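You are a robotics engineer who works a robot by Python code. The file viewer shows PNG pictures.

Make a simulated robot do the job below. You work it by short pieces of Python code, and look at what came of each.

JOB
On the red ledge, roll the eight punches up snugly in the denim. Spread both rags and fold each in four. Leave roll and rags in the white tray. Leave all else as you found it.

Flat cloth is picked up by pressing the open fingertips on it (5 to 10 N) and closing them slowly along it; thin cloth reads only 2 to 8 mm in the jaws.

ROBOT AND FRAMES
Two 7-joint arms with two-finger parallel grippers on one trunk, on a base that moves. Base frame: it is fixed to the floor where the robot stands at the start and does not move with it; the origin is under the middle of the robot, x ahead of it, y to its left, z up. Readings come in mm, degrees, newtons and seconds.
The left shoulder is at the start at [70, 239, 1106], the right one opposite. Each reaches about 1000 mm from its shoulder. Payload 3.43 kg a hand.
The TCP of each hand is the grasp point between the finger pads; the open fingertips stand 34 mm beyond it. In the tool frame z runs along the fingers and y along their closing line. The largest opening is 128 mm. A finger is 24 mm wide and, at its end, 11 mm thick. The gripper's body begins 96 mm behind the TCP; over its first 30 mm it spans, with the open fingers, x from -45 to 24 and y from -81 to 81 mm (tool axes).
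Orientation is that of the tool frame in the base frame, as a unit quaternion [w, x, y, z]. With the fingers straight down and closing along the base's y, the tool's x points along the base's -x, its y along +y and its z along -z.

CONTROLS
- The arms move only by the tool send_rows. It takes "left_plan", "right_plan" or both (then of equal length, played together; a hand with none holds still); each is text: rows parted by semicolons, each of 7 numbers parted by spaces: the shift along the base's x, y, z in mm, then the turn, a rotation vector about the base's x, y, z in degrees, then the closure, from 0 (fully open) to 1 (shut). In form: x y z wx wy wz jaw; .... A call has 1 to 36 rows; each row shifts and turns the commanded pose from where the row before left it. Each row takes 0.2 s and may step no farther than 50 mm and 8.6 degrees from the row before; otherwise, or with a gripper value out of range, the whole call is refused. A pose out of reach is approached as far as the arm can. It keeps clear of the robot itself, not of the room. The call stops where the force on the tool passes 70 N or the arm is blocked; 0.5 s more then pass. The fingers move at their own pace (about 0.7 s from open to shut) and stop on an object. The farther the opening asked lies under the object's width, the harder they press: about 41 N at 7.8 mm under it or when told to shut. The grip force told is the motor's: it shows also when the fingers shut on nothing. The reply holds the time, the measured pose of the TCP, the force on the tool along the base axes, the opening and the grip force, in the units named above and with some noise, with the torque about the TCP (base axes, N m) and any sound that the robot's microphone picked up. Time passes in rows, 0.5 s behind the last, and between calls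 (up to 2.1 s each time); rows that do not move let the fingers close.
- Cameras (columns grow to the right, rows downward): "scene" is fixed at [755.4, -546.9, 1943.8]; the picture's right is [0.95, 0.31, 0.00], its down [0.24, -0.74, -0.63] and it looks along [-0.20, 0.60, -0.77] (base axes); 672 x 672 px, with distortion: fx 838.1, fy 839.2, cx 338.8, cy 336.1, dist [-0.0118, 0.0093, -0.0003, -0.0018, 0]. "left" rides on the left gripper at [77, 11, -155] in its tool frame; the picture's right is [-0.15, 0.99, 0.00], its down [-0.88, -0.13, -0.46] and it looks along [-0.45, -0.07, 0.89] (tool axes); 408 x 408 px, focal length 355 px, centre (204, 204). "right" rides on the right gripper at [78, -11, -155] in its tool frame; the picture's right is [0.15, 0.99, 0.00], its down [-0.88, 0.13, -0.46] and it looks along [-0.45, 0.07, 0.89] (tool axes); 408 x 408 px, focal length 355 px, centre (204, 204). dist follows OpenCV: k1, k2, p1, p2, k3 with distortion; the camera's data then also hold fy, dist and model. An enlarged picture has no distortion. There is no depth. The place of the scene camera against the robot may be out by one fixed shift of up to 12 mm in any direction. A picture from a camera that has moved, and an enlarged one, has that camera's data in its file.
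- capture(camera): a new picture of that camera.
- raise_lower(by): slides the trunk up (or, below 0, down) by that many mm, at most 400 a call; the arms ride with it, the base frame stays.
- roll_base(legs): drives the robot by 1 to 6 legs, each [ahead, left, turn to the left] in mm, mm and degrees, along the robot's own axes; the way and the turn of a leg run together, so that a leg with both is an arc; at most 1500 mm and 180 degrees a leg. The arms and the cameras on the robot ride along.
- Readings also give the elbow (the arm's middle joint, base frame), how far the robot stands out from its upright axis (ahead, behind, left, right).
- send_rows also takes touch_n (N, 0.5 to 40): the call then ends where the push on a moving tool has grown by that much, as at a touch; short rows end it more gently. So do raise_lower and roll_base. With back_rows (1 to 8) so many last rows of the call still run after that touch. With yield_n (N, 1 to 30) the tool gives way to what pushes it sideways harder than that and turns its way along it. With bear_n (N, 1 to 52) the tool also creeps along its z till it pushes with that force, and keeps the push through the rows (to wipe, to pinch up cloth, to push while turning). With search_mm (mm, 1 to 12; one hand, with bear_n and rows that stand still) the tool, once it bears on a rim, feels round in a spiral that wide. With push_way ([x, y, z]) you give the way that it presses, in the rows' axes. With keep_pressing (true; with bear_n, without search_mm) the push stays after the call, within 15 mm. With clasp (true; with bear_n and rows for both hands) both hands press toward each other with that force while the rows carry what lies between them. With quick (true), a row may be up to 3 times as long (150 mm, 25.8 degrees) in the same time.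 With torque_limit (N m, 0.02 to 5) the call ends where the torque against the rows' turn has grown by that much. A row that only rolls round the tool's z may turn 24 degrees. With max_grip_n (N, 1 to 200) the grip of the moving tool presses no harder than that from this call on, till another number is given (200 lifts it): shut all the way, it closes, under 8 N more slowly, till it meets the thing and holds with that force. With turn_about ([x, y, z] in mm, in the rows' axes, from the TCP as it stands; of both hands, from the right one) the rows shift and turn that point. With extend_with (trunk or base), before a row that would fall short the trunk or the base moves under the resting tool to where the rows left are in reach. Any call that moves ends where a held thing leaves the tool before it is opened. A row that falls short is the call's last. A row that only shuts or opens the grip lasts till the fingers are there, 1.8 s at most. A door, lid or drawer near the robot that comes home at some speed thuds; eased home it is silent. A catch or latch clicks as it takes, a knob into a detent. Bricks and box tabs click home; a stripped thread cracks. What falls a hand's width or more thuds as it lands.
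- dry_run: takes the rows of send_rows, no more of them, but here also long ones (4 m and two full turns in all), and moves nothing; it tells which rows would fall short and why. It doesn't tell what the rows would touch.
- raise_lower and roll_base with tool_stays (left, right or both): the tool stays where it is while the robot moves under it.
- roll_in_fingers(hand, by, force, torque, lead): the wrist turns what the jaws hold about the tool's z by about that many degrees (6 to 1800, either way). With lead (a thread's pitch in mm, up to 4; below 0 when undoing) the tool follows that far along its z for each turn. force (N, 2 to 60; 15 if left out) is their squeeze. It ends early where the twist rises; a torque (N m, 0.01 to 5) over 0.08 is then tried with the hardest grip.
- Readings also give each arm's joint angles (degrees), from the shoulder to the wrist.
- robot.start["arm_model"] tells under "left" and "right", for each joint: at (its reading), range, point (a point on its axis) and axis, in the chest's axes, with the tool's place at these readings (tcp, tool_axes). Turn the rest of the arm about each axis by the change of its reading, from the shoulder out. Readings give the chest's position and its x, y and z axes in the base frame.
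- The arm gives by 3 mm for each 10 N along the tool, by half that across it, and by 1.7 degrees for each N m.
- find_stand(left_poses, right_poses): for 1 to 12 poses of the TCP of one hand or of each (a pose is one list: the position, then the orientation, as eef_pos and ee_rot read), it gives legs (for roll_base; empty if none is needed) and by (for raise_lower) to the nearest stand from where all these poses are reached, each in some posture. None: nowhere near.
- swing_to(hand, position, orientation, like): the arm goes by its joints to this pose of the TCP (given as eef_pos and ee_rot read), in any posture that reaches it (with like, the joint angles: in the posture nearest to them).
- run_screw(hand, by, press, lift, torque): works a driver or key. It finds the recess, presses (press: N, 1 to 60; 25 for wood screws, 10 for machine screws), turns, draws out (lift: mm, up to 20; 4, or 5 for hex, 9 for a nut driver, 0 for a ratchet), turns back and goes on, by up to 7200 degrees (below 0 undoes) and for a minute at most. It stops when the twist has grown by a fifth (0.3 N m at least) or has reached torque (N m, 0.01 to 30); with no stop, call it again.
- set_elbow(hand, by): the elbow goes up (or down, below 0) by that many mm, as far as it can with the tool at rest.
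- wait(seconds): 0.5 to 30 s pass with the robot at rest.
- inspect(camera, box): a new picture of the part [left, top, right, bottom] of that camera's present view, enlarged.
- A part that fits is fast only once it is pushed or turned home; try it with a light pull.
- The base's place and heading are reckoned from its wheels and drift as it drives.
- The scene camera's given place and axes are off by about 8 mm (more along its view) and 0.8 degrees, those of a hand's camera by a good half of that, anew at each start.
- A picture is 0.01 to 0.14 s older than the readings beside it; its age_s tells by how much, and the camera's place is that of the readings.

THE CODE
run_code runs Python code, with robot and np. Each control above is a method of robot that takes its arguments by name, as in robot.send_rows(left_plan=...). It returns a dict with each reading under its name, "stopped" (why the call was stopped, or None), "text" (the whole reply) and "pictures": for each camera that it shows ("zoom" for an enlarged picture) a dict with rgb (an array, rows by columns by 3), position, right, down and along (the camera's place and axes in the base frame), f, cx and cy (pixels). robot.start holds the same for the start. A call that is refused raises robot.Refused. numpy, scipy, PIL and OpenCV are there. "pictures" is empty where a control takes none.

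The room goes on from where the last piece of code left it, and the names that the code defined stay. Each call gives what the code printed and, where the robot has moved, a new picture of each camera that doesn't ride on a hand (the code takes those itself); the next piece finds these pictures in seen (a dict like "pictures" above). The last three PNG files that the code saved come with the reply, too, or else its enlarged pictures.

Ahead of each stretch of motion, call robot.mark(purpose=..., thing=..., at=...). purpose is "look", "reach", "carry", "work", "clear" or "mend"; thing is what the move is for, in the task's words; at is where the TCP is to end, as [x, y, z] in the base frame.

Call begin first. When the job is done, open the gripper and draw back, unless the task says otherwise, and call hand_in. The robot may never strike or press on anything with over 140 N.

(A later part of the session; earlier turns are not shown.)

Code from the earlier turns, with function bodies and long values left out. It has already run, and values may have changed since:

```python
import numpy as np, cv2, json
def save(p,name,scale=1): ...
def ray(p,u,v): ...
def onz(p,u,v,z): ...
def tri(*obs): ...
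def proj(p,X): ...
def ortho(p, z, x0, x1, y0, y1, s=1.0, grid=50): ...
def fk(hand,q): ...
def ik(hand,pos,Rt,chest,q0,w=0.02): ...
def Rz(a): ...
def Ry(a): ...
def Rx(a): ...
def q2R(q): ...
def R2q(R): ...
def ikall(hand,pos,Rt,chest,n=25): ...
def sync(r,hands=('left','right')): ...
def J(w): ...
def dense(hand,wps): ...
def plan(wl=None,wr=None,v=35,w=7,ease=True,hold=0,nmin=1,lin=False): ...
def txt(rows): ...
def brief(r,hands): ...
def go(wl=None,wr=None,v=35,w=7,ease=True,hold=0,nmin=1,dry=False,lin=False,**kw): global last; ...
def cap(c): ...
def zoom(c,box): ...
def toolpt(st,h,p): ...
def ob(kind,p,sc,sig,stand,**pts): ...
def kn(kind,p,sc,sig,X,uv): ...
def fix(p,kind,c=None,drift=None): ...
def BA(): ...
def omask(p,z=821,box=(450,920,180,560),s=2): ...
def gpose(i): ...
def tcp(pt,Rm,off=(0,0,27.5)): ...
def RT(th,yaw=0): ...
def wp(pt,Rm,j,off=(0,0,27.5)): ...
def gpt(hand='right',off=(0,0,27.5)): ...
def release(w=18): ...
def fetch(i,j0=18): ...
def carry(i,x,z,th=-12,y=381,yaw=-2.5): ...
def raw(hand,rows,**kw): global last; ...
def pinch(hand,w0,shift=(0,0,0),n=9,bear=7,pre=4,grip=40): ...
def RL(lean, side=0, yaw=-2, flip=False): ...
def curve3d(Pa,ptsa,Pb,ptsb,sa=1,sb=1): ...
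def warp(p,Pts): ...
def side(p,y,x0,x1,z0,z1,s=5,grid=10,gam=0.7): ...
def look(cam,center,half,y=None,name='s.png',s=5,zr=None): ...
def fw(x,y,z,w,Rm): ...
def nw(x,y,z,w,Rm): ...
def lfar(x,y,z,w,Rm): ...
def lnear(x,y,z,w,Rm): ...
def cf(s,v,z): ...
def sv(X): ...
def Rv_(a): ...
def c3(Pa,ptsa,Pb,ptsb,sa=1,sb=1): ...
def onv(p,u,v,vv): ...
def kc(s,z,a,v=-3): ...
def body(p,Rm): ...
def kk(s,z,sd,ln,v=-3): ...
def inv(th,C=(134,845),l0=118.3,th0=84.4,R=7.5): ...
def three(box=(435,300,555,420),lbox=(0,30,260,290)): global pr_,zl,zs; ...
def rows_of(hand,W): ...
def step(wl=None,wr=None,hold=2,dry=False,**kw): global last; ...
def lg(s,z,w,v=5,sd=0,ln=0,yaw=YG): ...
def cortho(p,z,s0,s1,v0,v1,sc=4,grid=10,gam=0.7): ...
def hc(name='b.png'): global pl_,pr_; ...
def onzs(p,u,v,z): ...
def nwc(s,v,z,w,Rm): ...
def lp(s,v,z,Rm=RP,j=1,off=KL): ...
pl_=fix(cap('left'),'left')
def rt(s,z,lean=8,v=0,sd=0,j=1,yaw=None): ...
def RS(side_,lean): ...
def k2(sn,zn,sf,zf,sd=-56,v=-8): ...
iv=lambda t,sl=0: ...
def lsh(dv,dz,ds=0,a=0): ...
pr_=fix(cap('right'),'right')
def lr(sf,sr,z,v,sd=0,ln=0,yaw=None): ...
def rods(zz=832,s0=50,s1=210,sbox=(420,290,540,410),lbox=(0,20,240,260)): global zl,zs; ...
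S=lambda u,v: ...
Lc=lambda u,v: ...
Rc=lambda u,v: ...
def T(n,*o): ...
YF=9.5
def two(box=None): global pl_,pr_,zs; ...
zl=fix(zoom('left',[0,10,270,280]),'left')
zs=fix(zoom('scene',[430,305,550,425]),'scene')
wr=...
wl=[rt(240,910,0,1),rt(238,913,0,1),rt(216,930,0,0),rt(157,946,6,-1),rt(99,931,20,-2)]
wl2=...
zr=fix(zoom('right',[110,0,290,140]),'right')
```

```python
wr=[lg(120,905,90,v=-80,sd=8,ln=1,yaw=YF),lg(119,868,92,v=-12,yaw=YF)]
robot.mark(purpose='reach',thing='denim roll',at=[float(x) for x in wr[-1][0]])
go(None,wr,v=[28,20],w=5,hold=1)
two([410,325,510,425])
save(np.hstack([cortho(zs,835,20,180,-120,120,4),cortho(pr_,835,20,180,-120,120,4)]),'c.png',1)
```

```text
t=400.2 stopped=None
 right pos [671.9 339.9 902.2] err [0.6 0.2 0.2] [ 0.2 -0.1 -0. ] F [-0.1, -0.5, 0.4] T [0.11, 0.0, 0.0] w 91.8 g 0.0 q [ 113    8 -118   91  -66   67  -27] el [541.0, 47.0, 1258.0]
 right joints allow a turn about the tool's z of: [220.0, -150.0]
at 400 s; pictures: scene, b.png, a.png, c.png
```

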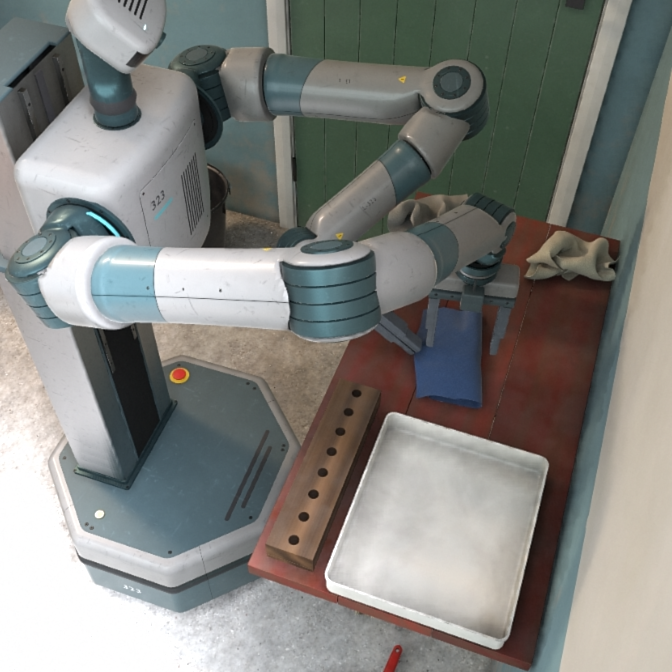

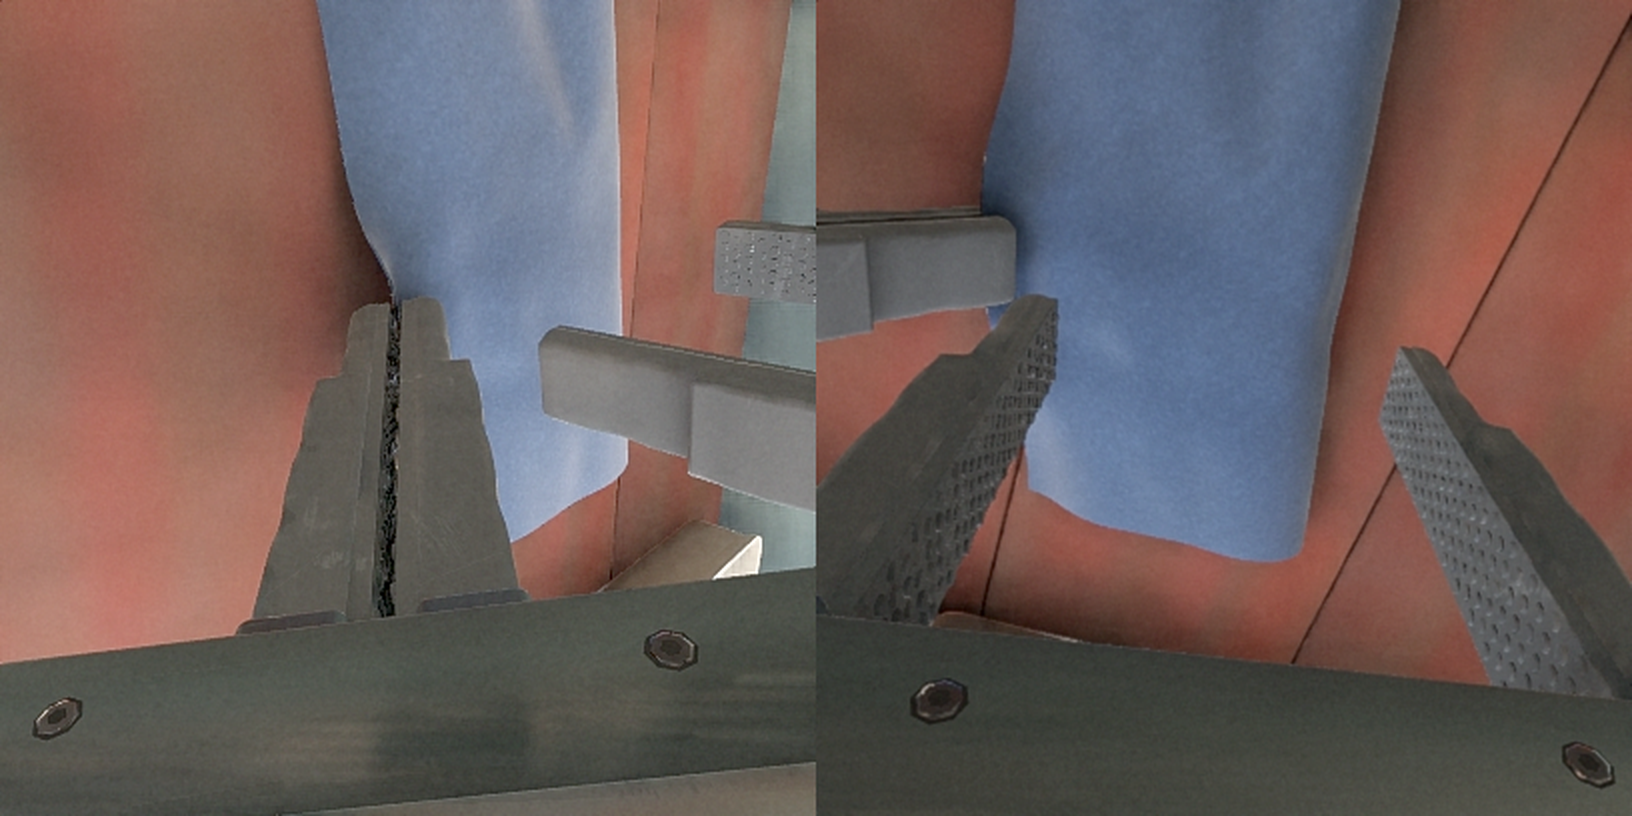

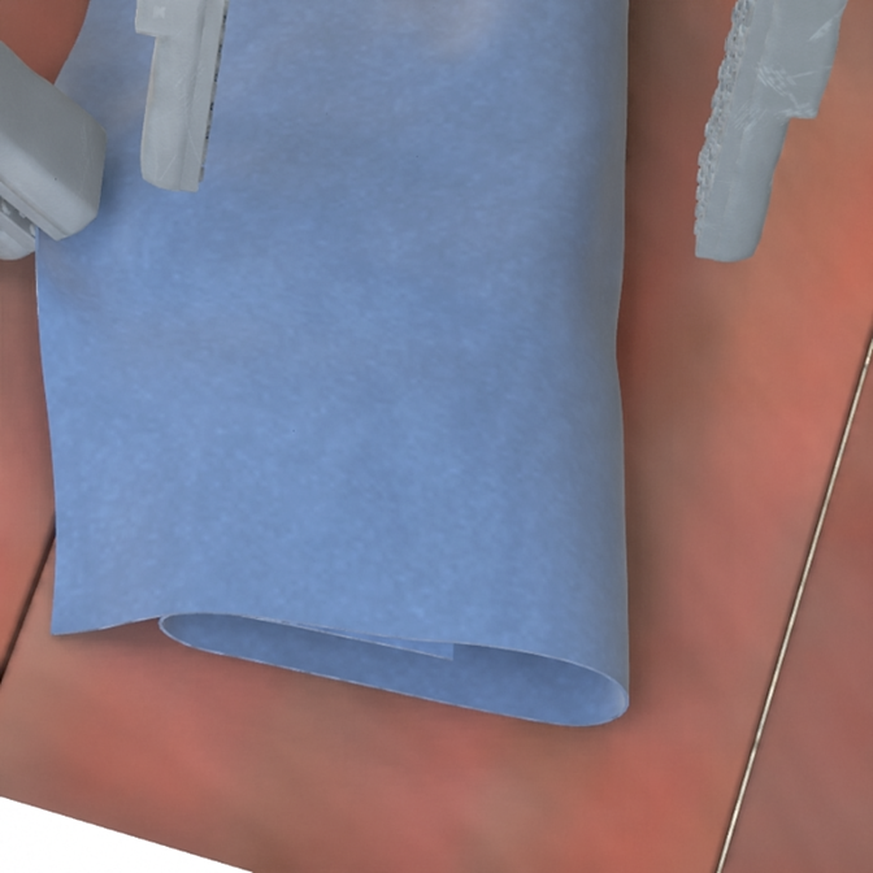

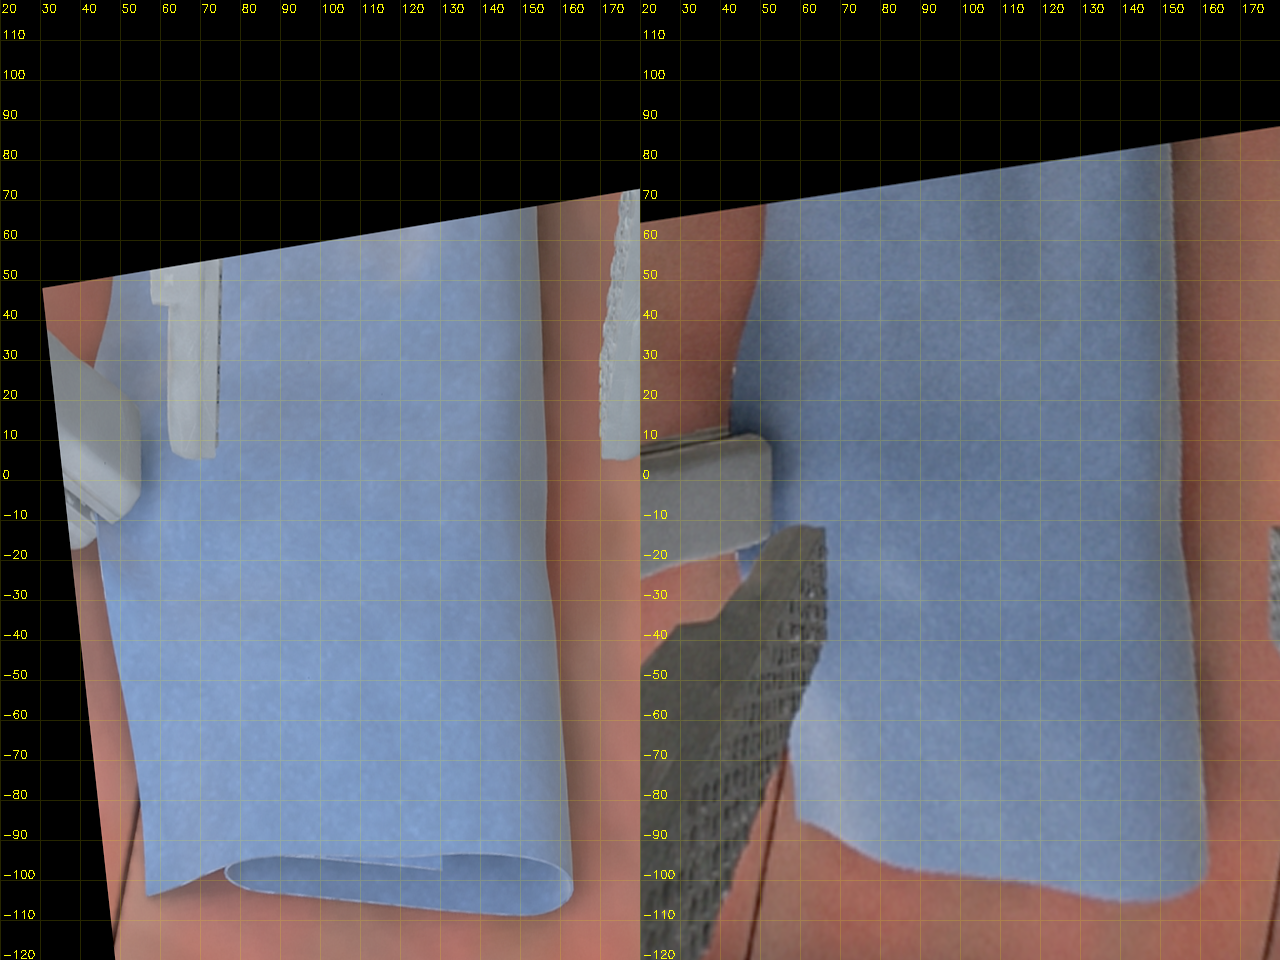

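```python
wl=[rt(24,832,45,-2)]
wr=[lg(107.5,858,91,v=-11,yaw=YF)]
robot.mark(purpose='work',thing='denim roll',at=[float(x) for x in wl[-1][0]])
go(wl,wr,v=3.5,w=5,hold=2)
two([405,325,505,425])
save(np.hstack([cortho(zs,832,0,170,-120,120,4),cortho(pr_,832,0,170,-120,120,4)]),'c.png',1)
```

```text
t=402.5 stopped=None
 left pos [552.1 329.6 856.1] err [-0.1 -0.3  0.1] [0.2 0.  0.1] F [0.9, -0.6, -3.0] T [0.23, -0.42, 0.08] w 1.7 g 31.3 q [ 102    2 -116  135   54 -101   56] el [562.0, 542.0, 1180.0]
 right pos [659.8 339.3 891.7] err [ 0.   0.5 -0.3] [ 0.2 -0.1 -0. ] F [0.6, -0.4, 0.7] T [0.08, 0.11, 0.0] w 91.8 g 0.1 q [ 113    8 -118   93  -67   66  -25] el [542.0, 46.0, 1257.0]
 left joints allow a turn about the tool's z of: [140.0, -130.0] | right joints allow a turn about the tool's z of: [220.0, -150.0]
at 403 s; pictures: scene, b.png, a.png, c.png
```

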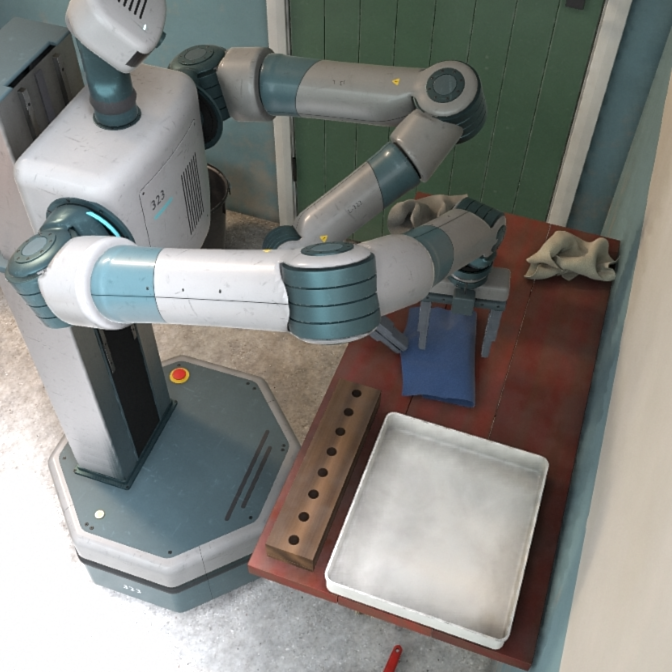

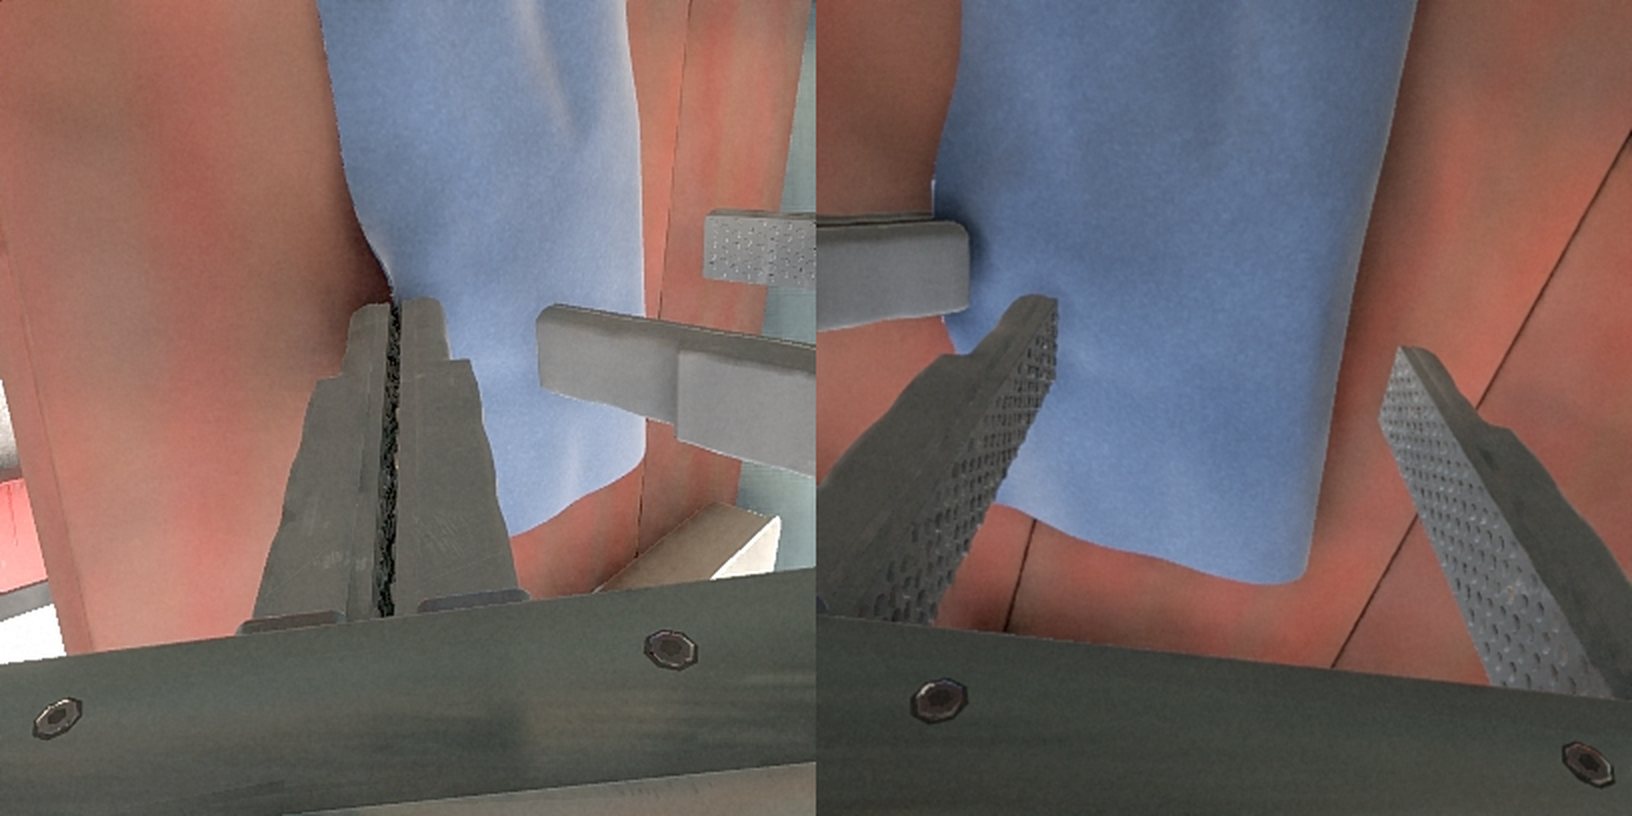

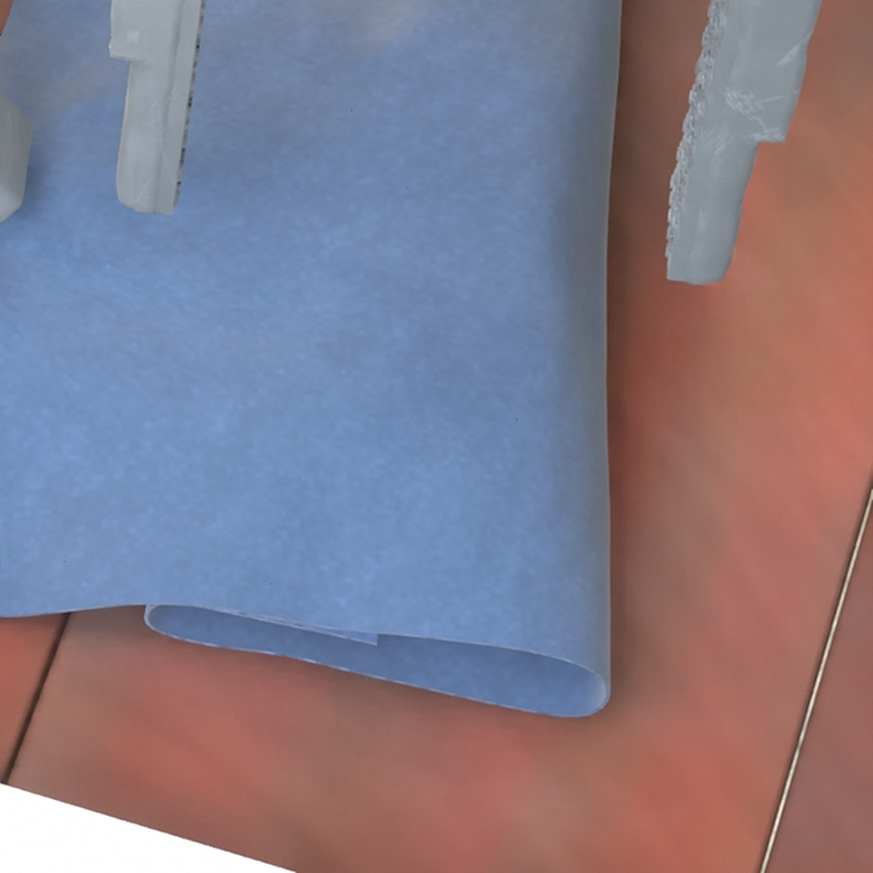

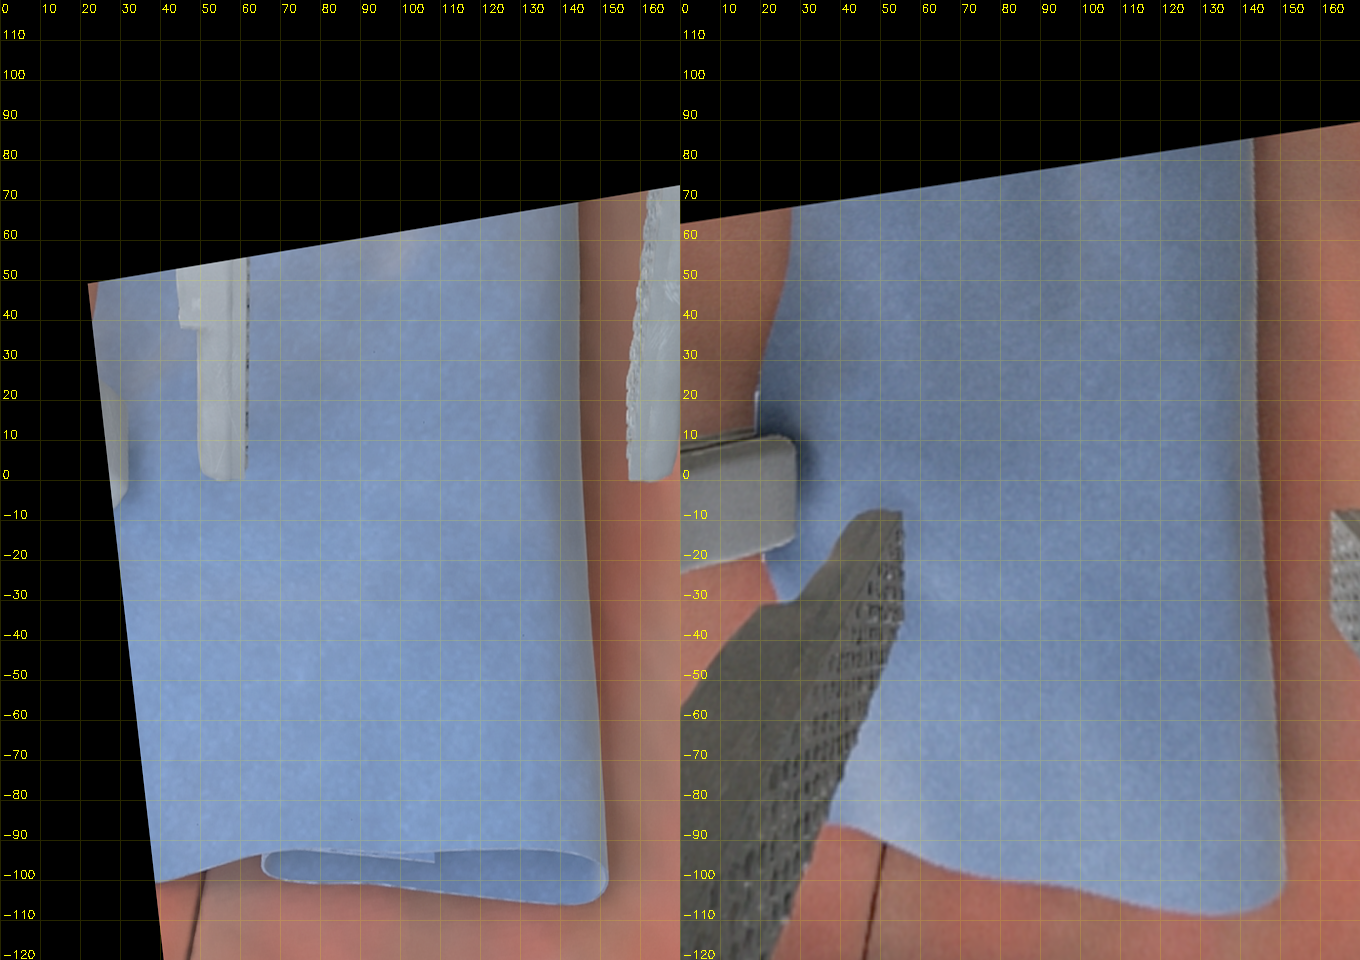

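```python
def rr(sf,sr,z,v=-11,ln=0): return lg((sf+sr)/2,z,sr-sf,v=v,ln=ln,yaw=YF)
wr=[rr(60,152,840),rr(60,152,825),rr(70,150,825.5),rr(78,148,825)]
wl=[rt(30,832,45,-2),rt(36,832,45,-2),rt(37,832,45,-2),rt(36,832,45,-2)]
robot.mark(purpose='work',thing='denim roll',at=[float(x) for x in wr[-1][0]])
go(wl,wr,v=[7,5,2,1.5],w=5,hold=2)
two([405,325,505,425])
save(np.hstack([cortho(zs,832,0,170,-120,120,4),cortho(pr_,832,0,170,-120,120,4)]),'c.png',1)
```

```text
t=406.0 stopped=None
 left pos [563.5 331.7 856.4] err [-0.5 -0.2  0.4] [0.1 0.  0.2] F [1.4, -1.0, -3.6] T [0.25, -0.55, 0.13] w 1.7 g 31.4 q [ 102    3 -117  134   53 -100   54] el [562.0, 551.0, 1182.0]
 right pos [663.9 340.4 859.5] err [-1.3  0.7  0.5] [ 0.4  0.4 -0.1] F [-4.1, -0.7, 1.3] T [0.04, 0.05, -0.04] w 70.0 g 1.7 q [ 110    8 -119   92  -69   64  -25] el [550.0, 50.0, 1234.0]
 left joints allow a turn about the tool's z of: [140.0, -130.0] | right joints allow a turn about the tool's z of: [220.0, -150.0]
at 406 s; pictures: scene, b.png, a.png, c.png
```

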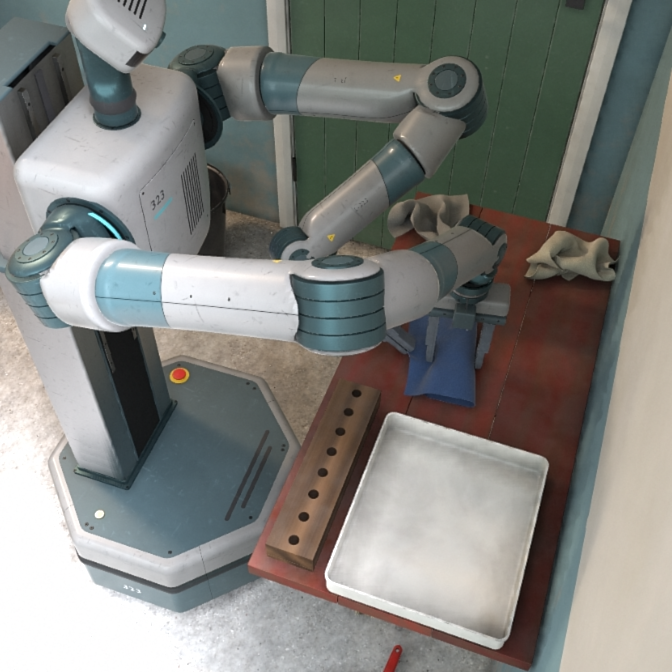

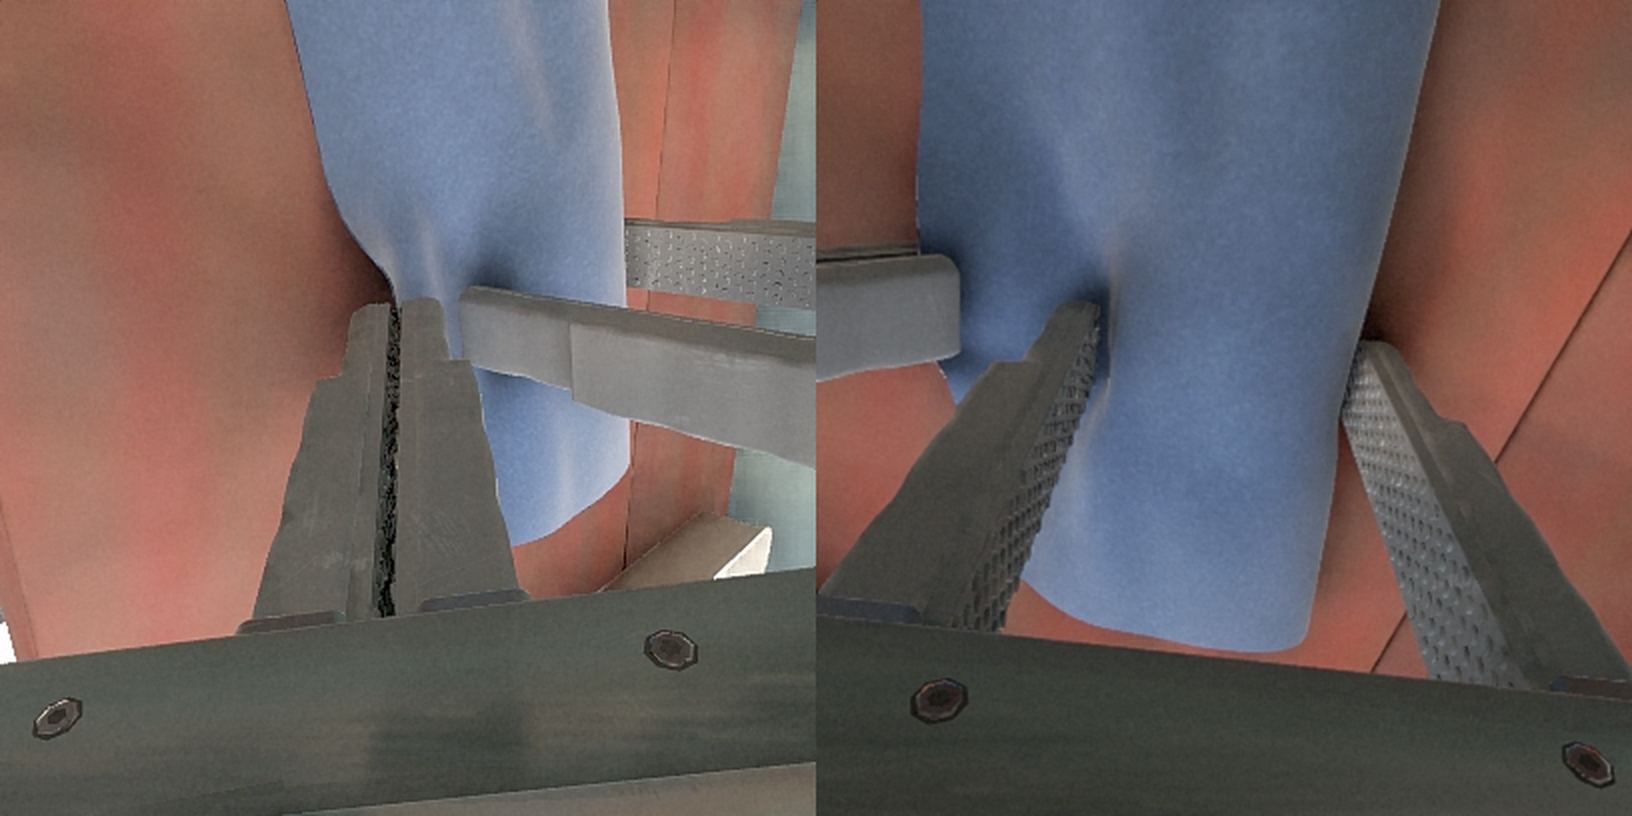

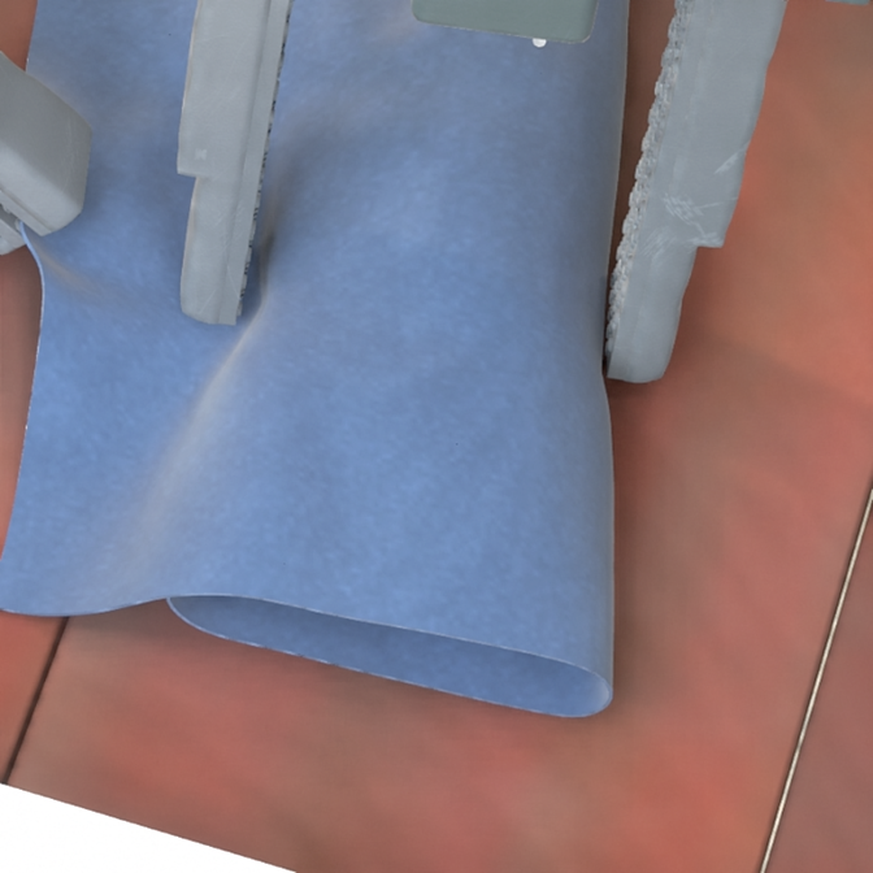

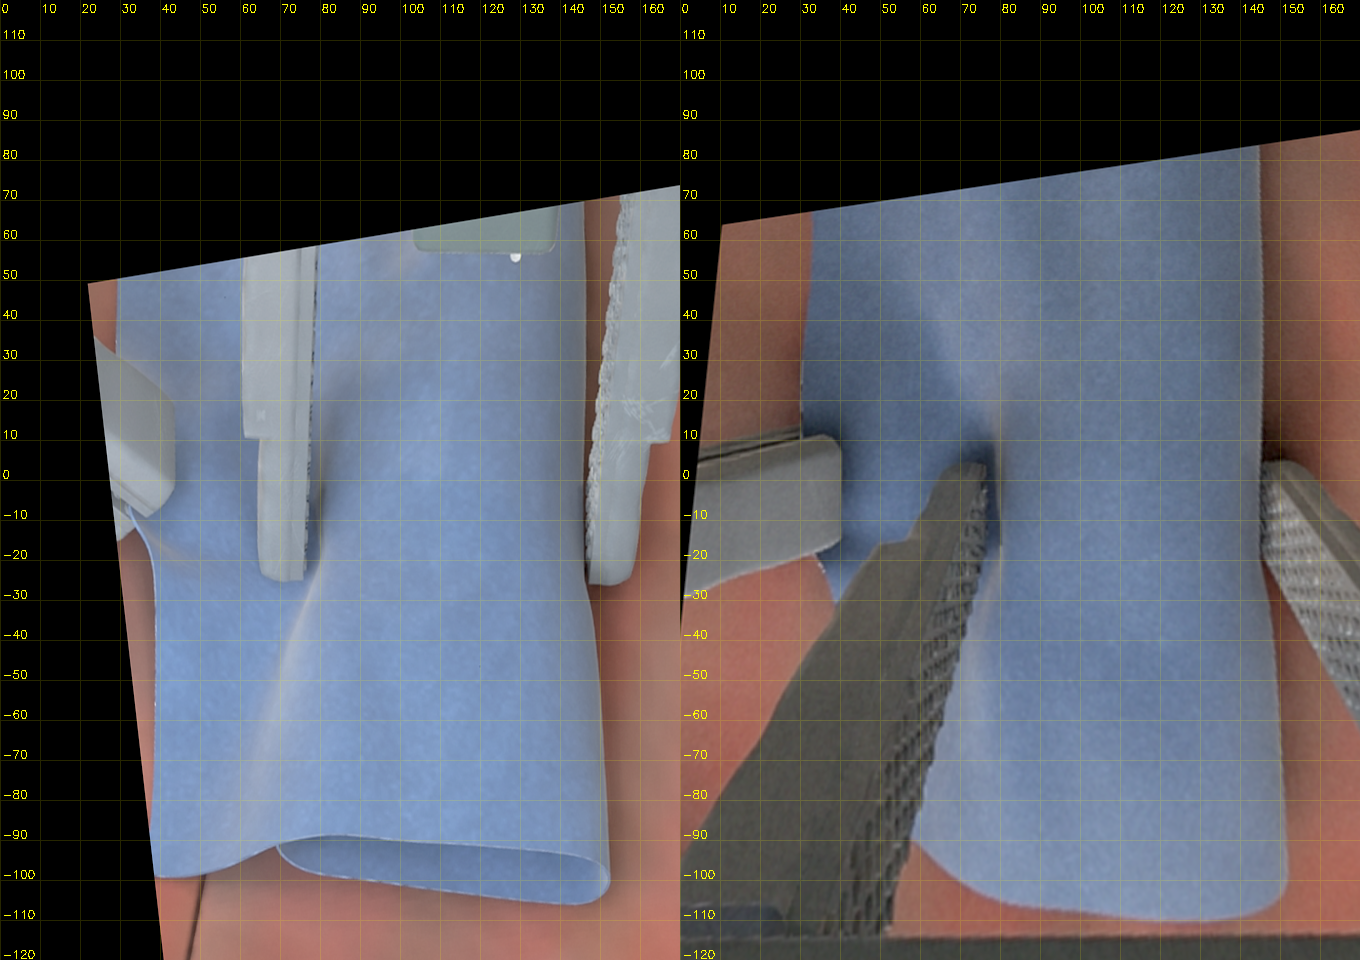

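```python
wr=[rr(77.5,147.5,823.2),(rr(77.5,147.5,822.6)[0],RL(0,0,yaw=YF),J(64)),(rr(77.5,147.5,822.6)[0],RL(0,0,yaw=YF),1)]
wl=[rt(36.5,832,45,-2),rt(37,832,45,-2),rt(38,832,45,-2)]
step(wl,wr,hold=3,max_grip_n=200)
two([405,325,505,425])
```

```text
t=407.5 stopped=None
 left pos [566.3 331.9 856.2] err [ 0.3 -0.3  0.2] [ 0.1 -0.1  0.2] F [3.1, -1.0, -4.1] T [0.24, -0.56, 0.12] w 1.7 g 31.2 q [ 102    3 -117  134   53  -99   54] el [562.0, 553.0, 1182.0]
 right pos [663.7 340.1 859.1] err [-1.   0.5  2.5] [ 0.3  0.3 -0.2] F [-2.8, 0.0, 5.7] T [0.1, 0.33, -0.05] w 61.5 g 41.2 q [ 110    8 -119   92  -69   64  -25] el [550.0, 50.0, 1234.0]
 left joints allow a turn about the tool's z of: [140.0, -130.0] | right joints allow a turn about the tool's z of: [210.0, -150.0]
at 409 s; pictures: scene, b.png, a.png
```

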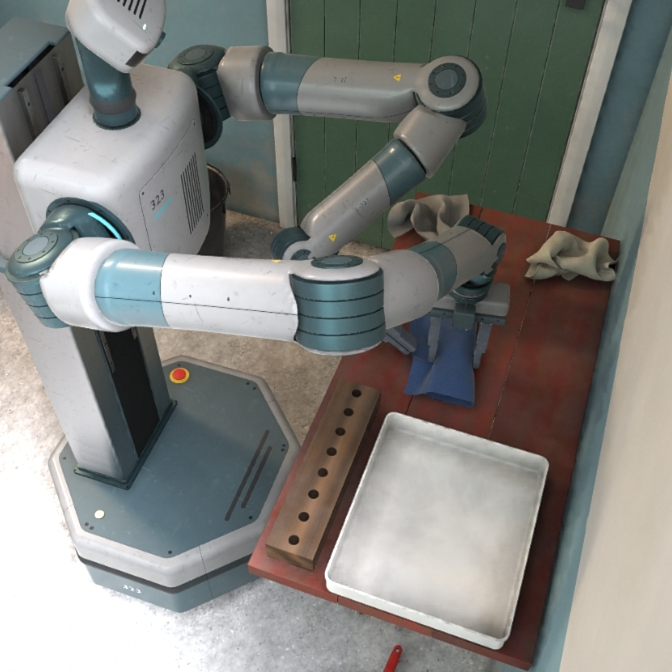

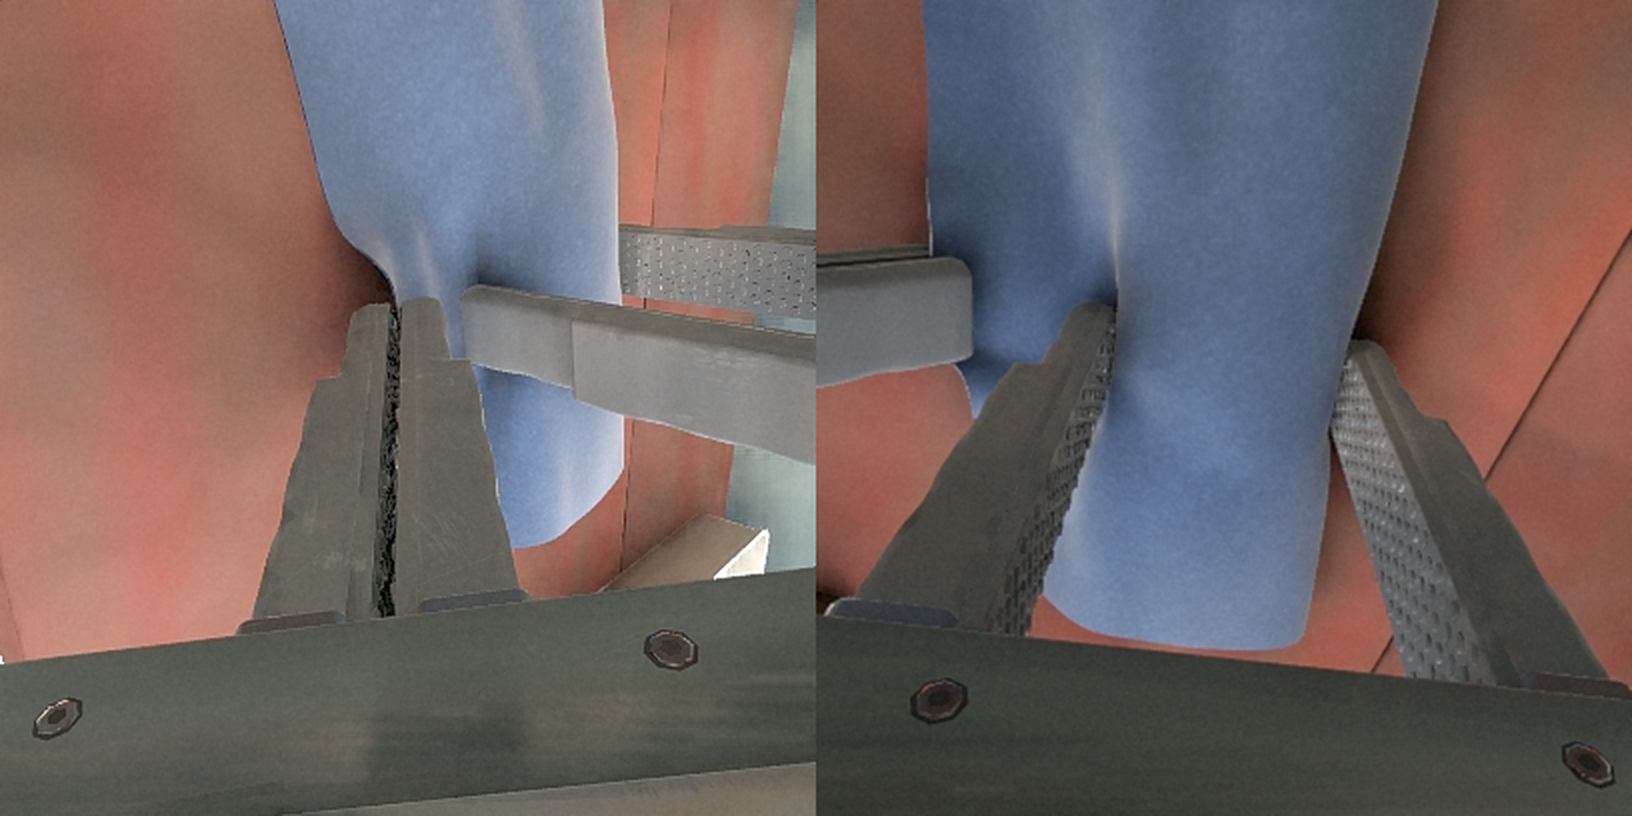

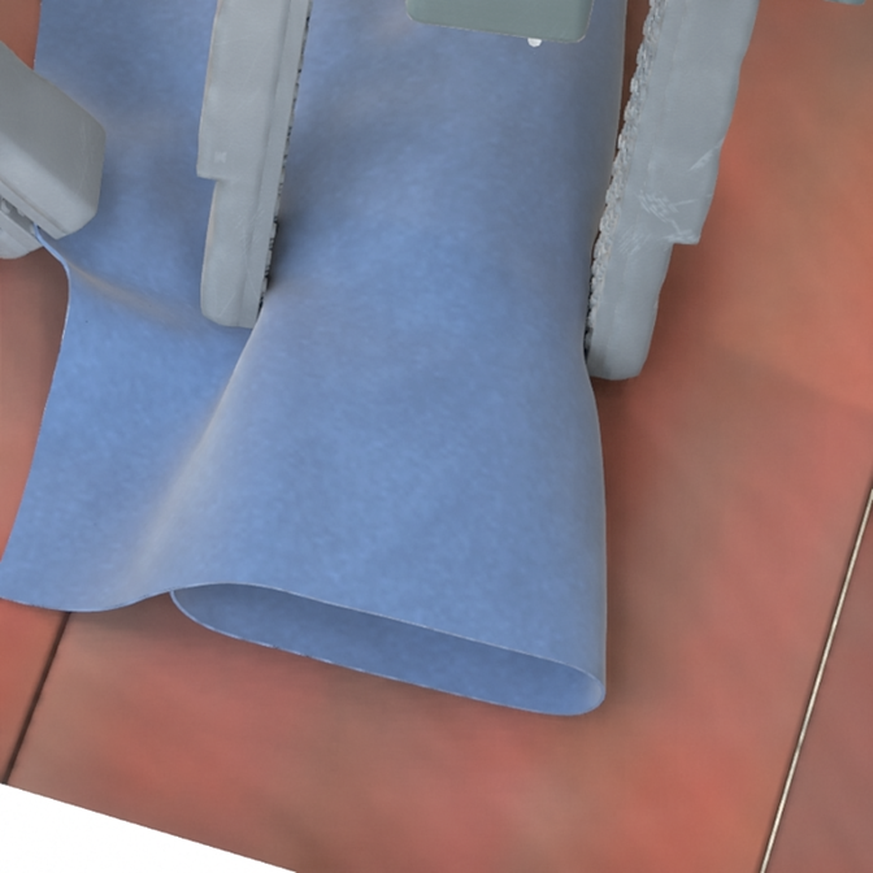

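```python
Rv0=RL(0,0,yaw=YF); pA=rr(77,147,822.6)[0]; pB=rr(77,147,821.2)[0]
wr=[(pA,Rv0,J(68)),(pB,Rv0,J(68)),(pB,Rv0,J(68)),(pB,Rv0,J(68)),(pB,Rv0,J(68))]
wl=[rt(39,832,45,-2),rt(40,831.5,45,-2),rt(40,831.5,45,-2),rt(40,831.5,45,-2),rt(40,831.5,45,-2)]
step(wl,wr,hold=0)
hc('b.png')
```

```text
t=411.5 stopped=None
 left pos [566.9 332.  856.5] err [-1.1 -0.6  1. ] [0.2 0.  0.1] F [-0.5, -1.4, -3.0] T [0.28, -0.47, 0.12] w 1.7 g 30.8 q [ 102    4 -117  134   53  -99   54] el [562.0, 554.0, 1183.0]
 right pos [664.  339.7 856.6] err [-0.2  0.2  1.4] [ 0.1  0.2 -0. ] F [-1.4, 0.7, 3.1] T [-0.08, 0.25, -0.04] w 67.7 g 0.6 q [ 109    8 -120   92  -70   64  -25] el [550.0, 51.0, 1233.0]
 left joints allow a turn about the tool's z of: [150.0, -130.0] | right joints allow a turn about the tool's z of: [210.0, -150.0]
at 412 s; pictures: scene, b.png
```

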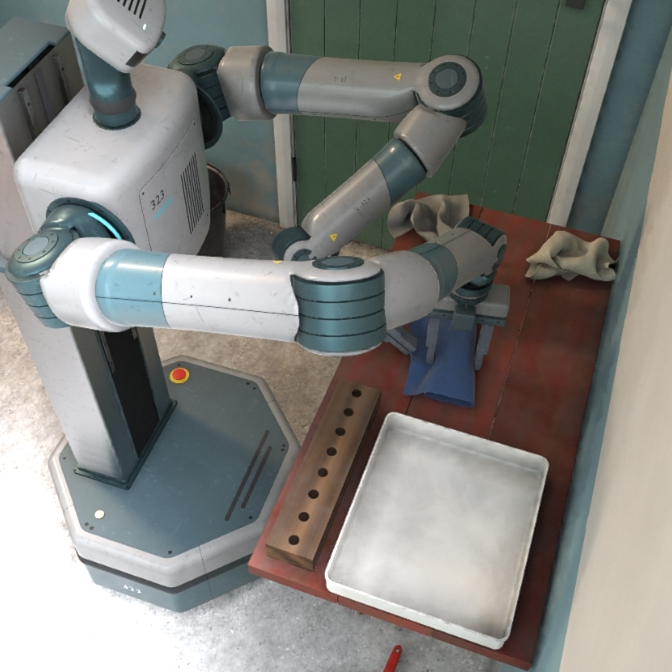

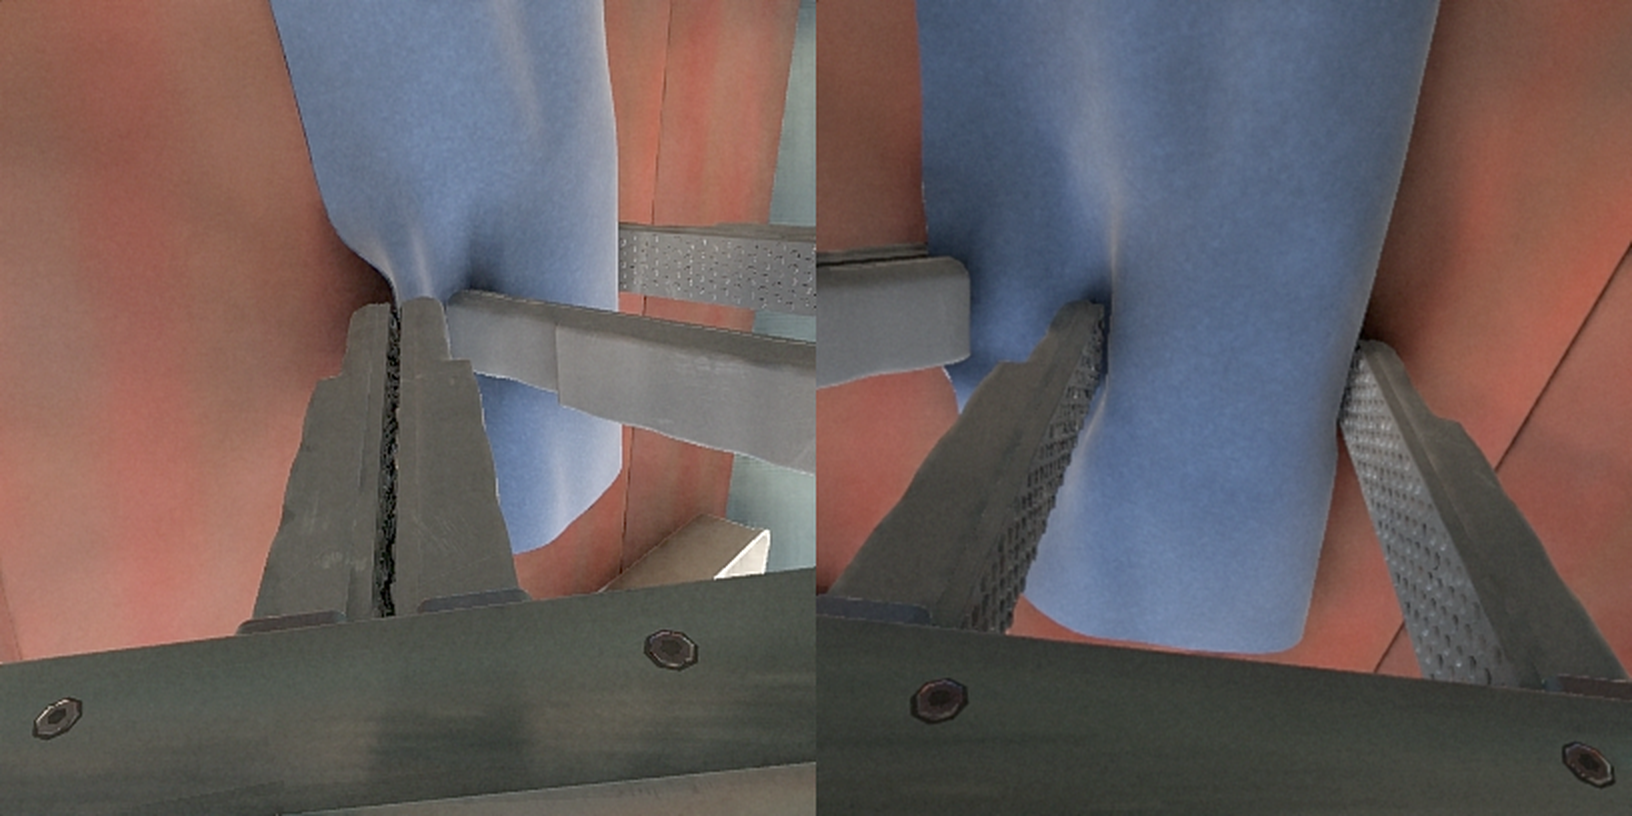

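```python
pC=rr(77,147,821.8)[0]
step(None,[(pC,Rv0,J(62)),(pC,Rv0,1)],hold=2)
wl=[lg(39,835,14,v=-2,ln=45,yaw=YF),lg(20,858,18,v=5,ln=45,yaw=YF),lg(40,890,16,v=85,sd=-22,ln=28,yaw=YF),lg(108,888,12,v=140,sd=-56,ln=2,yaw=YF)]
robot.mark(purpose='clear',thing='denim',at=[float(x) for x in wl[-1][0]])
print(body(*wl[-1][:2]))
go(wl,None,v=[2,12,26,26],w=7,dry=True)
```

```text
t=412.9 stopped=None
 right pos [663.9 339.7 856.9] err [-0.3  0.2  1.1] [ 0.3  0.2 -0.1] F [-2.6, 0.2, 3.8] T [-0.04, 0.19, -0.05] w 61.9 g 40.9 q [ 109    8 -120   92  -70   64  -24] el [550.0, 50.0, 1233.0]
 right joints allow a turn about the tool's z of: [210.0, -150.0]
{'cam': array([112., 340., 930.]), 'b1': array([ 23., 259., 939.]), 'b2': array([184., 263., 942.]), 'b3': array([ 23., 220., 996.]), 'b4': array([ 184.,  225., 1000.]), 'tipup': array([ 98., 133., 898.]), 'wrist': array([  98.,  375., 1047.])}
16 rows: left hand would fall short: row 8, 9 (row 8: joint 4 at its end (1 is at the shoulder); short by 22.0 mm and 5.0 degrees; another posture of the arm reaches the last pose; with extend_with the robot looks for a place from which the rows are in reach)
at 414 s; pictures: scene
```

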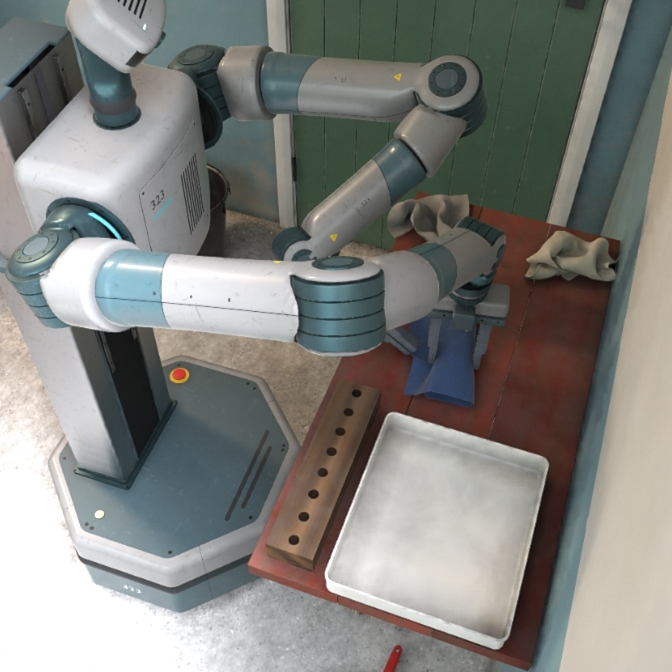

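```python
wl=[lg(39,835,14,v=-2,ln=45,yaw=YF),lg(22,856,18,v=8,ln=41,yaw=YF),lg(22,880,16,v=95,sd=-12,ln=16,yaw=YF),lg(60,888,14,v=130,sd=-36,ln=5,yaw=YF),lg(108,888,12,v=140,sd=-56,ln=2,yaw=YF)]
go(wl,None,v=[2,12,26,26,24],w=7,dry=True)
```

```text
17 rows: every row is in reach
at 415 s; pictures: scene
```

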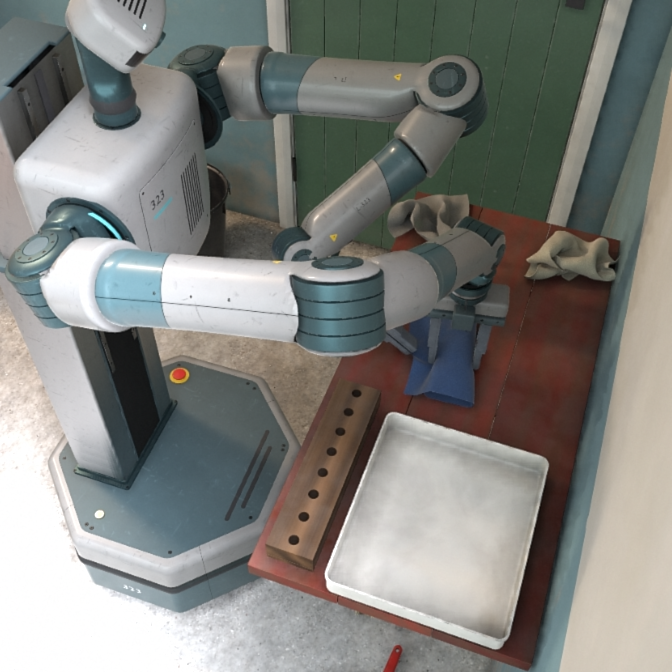

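```python
go(wl,None,v=[1,10,26,26,24],w=7,hold=1)
def ends(sbox=(405,325,505,425),lbox=(90,20,330,260)):
    global zs,zl
    zs=fix(zoom('scene',sbox),'scene'); zl=fix(zoom('left',lbox),'left')
    a=(255*(zs['rgb']/255.)**0.75).astype(np.uint8); b=cv2.resize((255*(zl['rgb'][::-1,:]/255.)**0.6).astype(np.uint8),(672,672),interpolation=cv2.INTER_CUBIC)
    save(np.hstack([a,b]),'b.png',1.15)
ends()
```

```text
t=419.8 stopped=None
 left pos [628.9 515.  907.3] err [-0.6 -0.4  0.3] [-0.   0.1  0.3] F [1.7, 0.5, -2.3] T [-0.39, 0.04, -0.25] w 13.3 g 0.0 q [ 84  66 -93 115 124 -38 -52] el [340.0, 936.0, 1083.0]
 left joints allow a turn about the tool's z of: [130.0, -250.0]
at 420 s; pictures: scene, b.png
```

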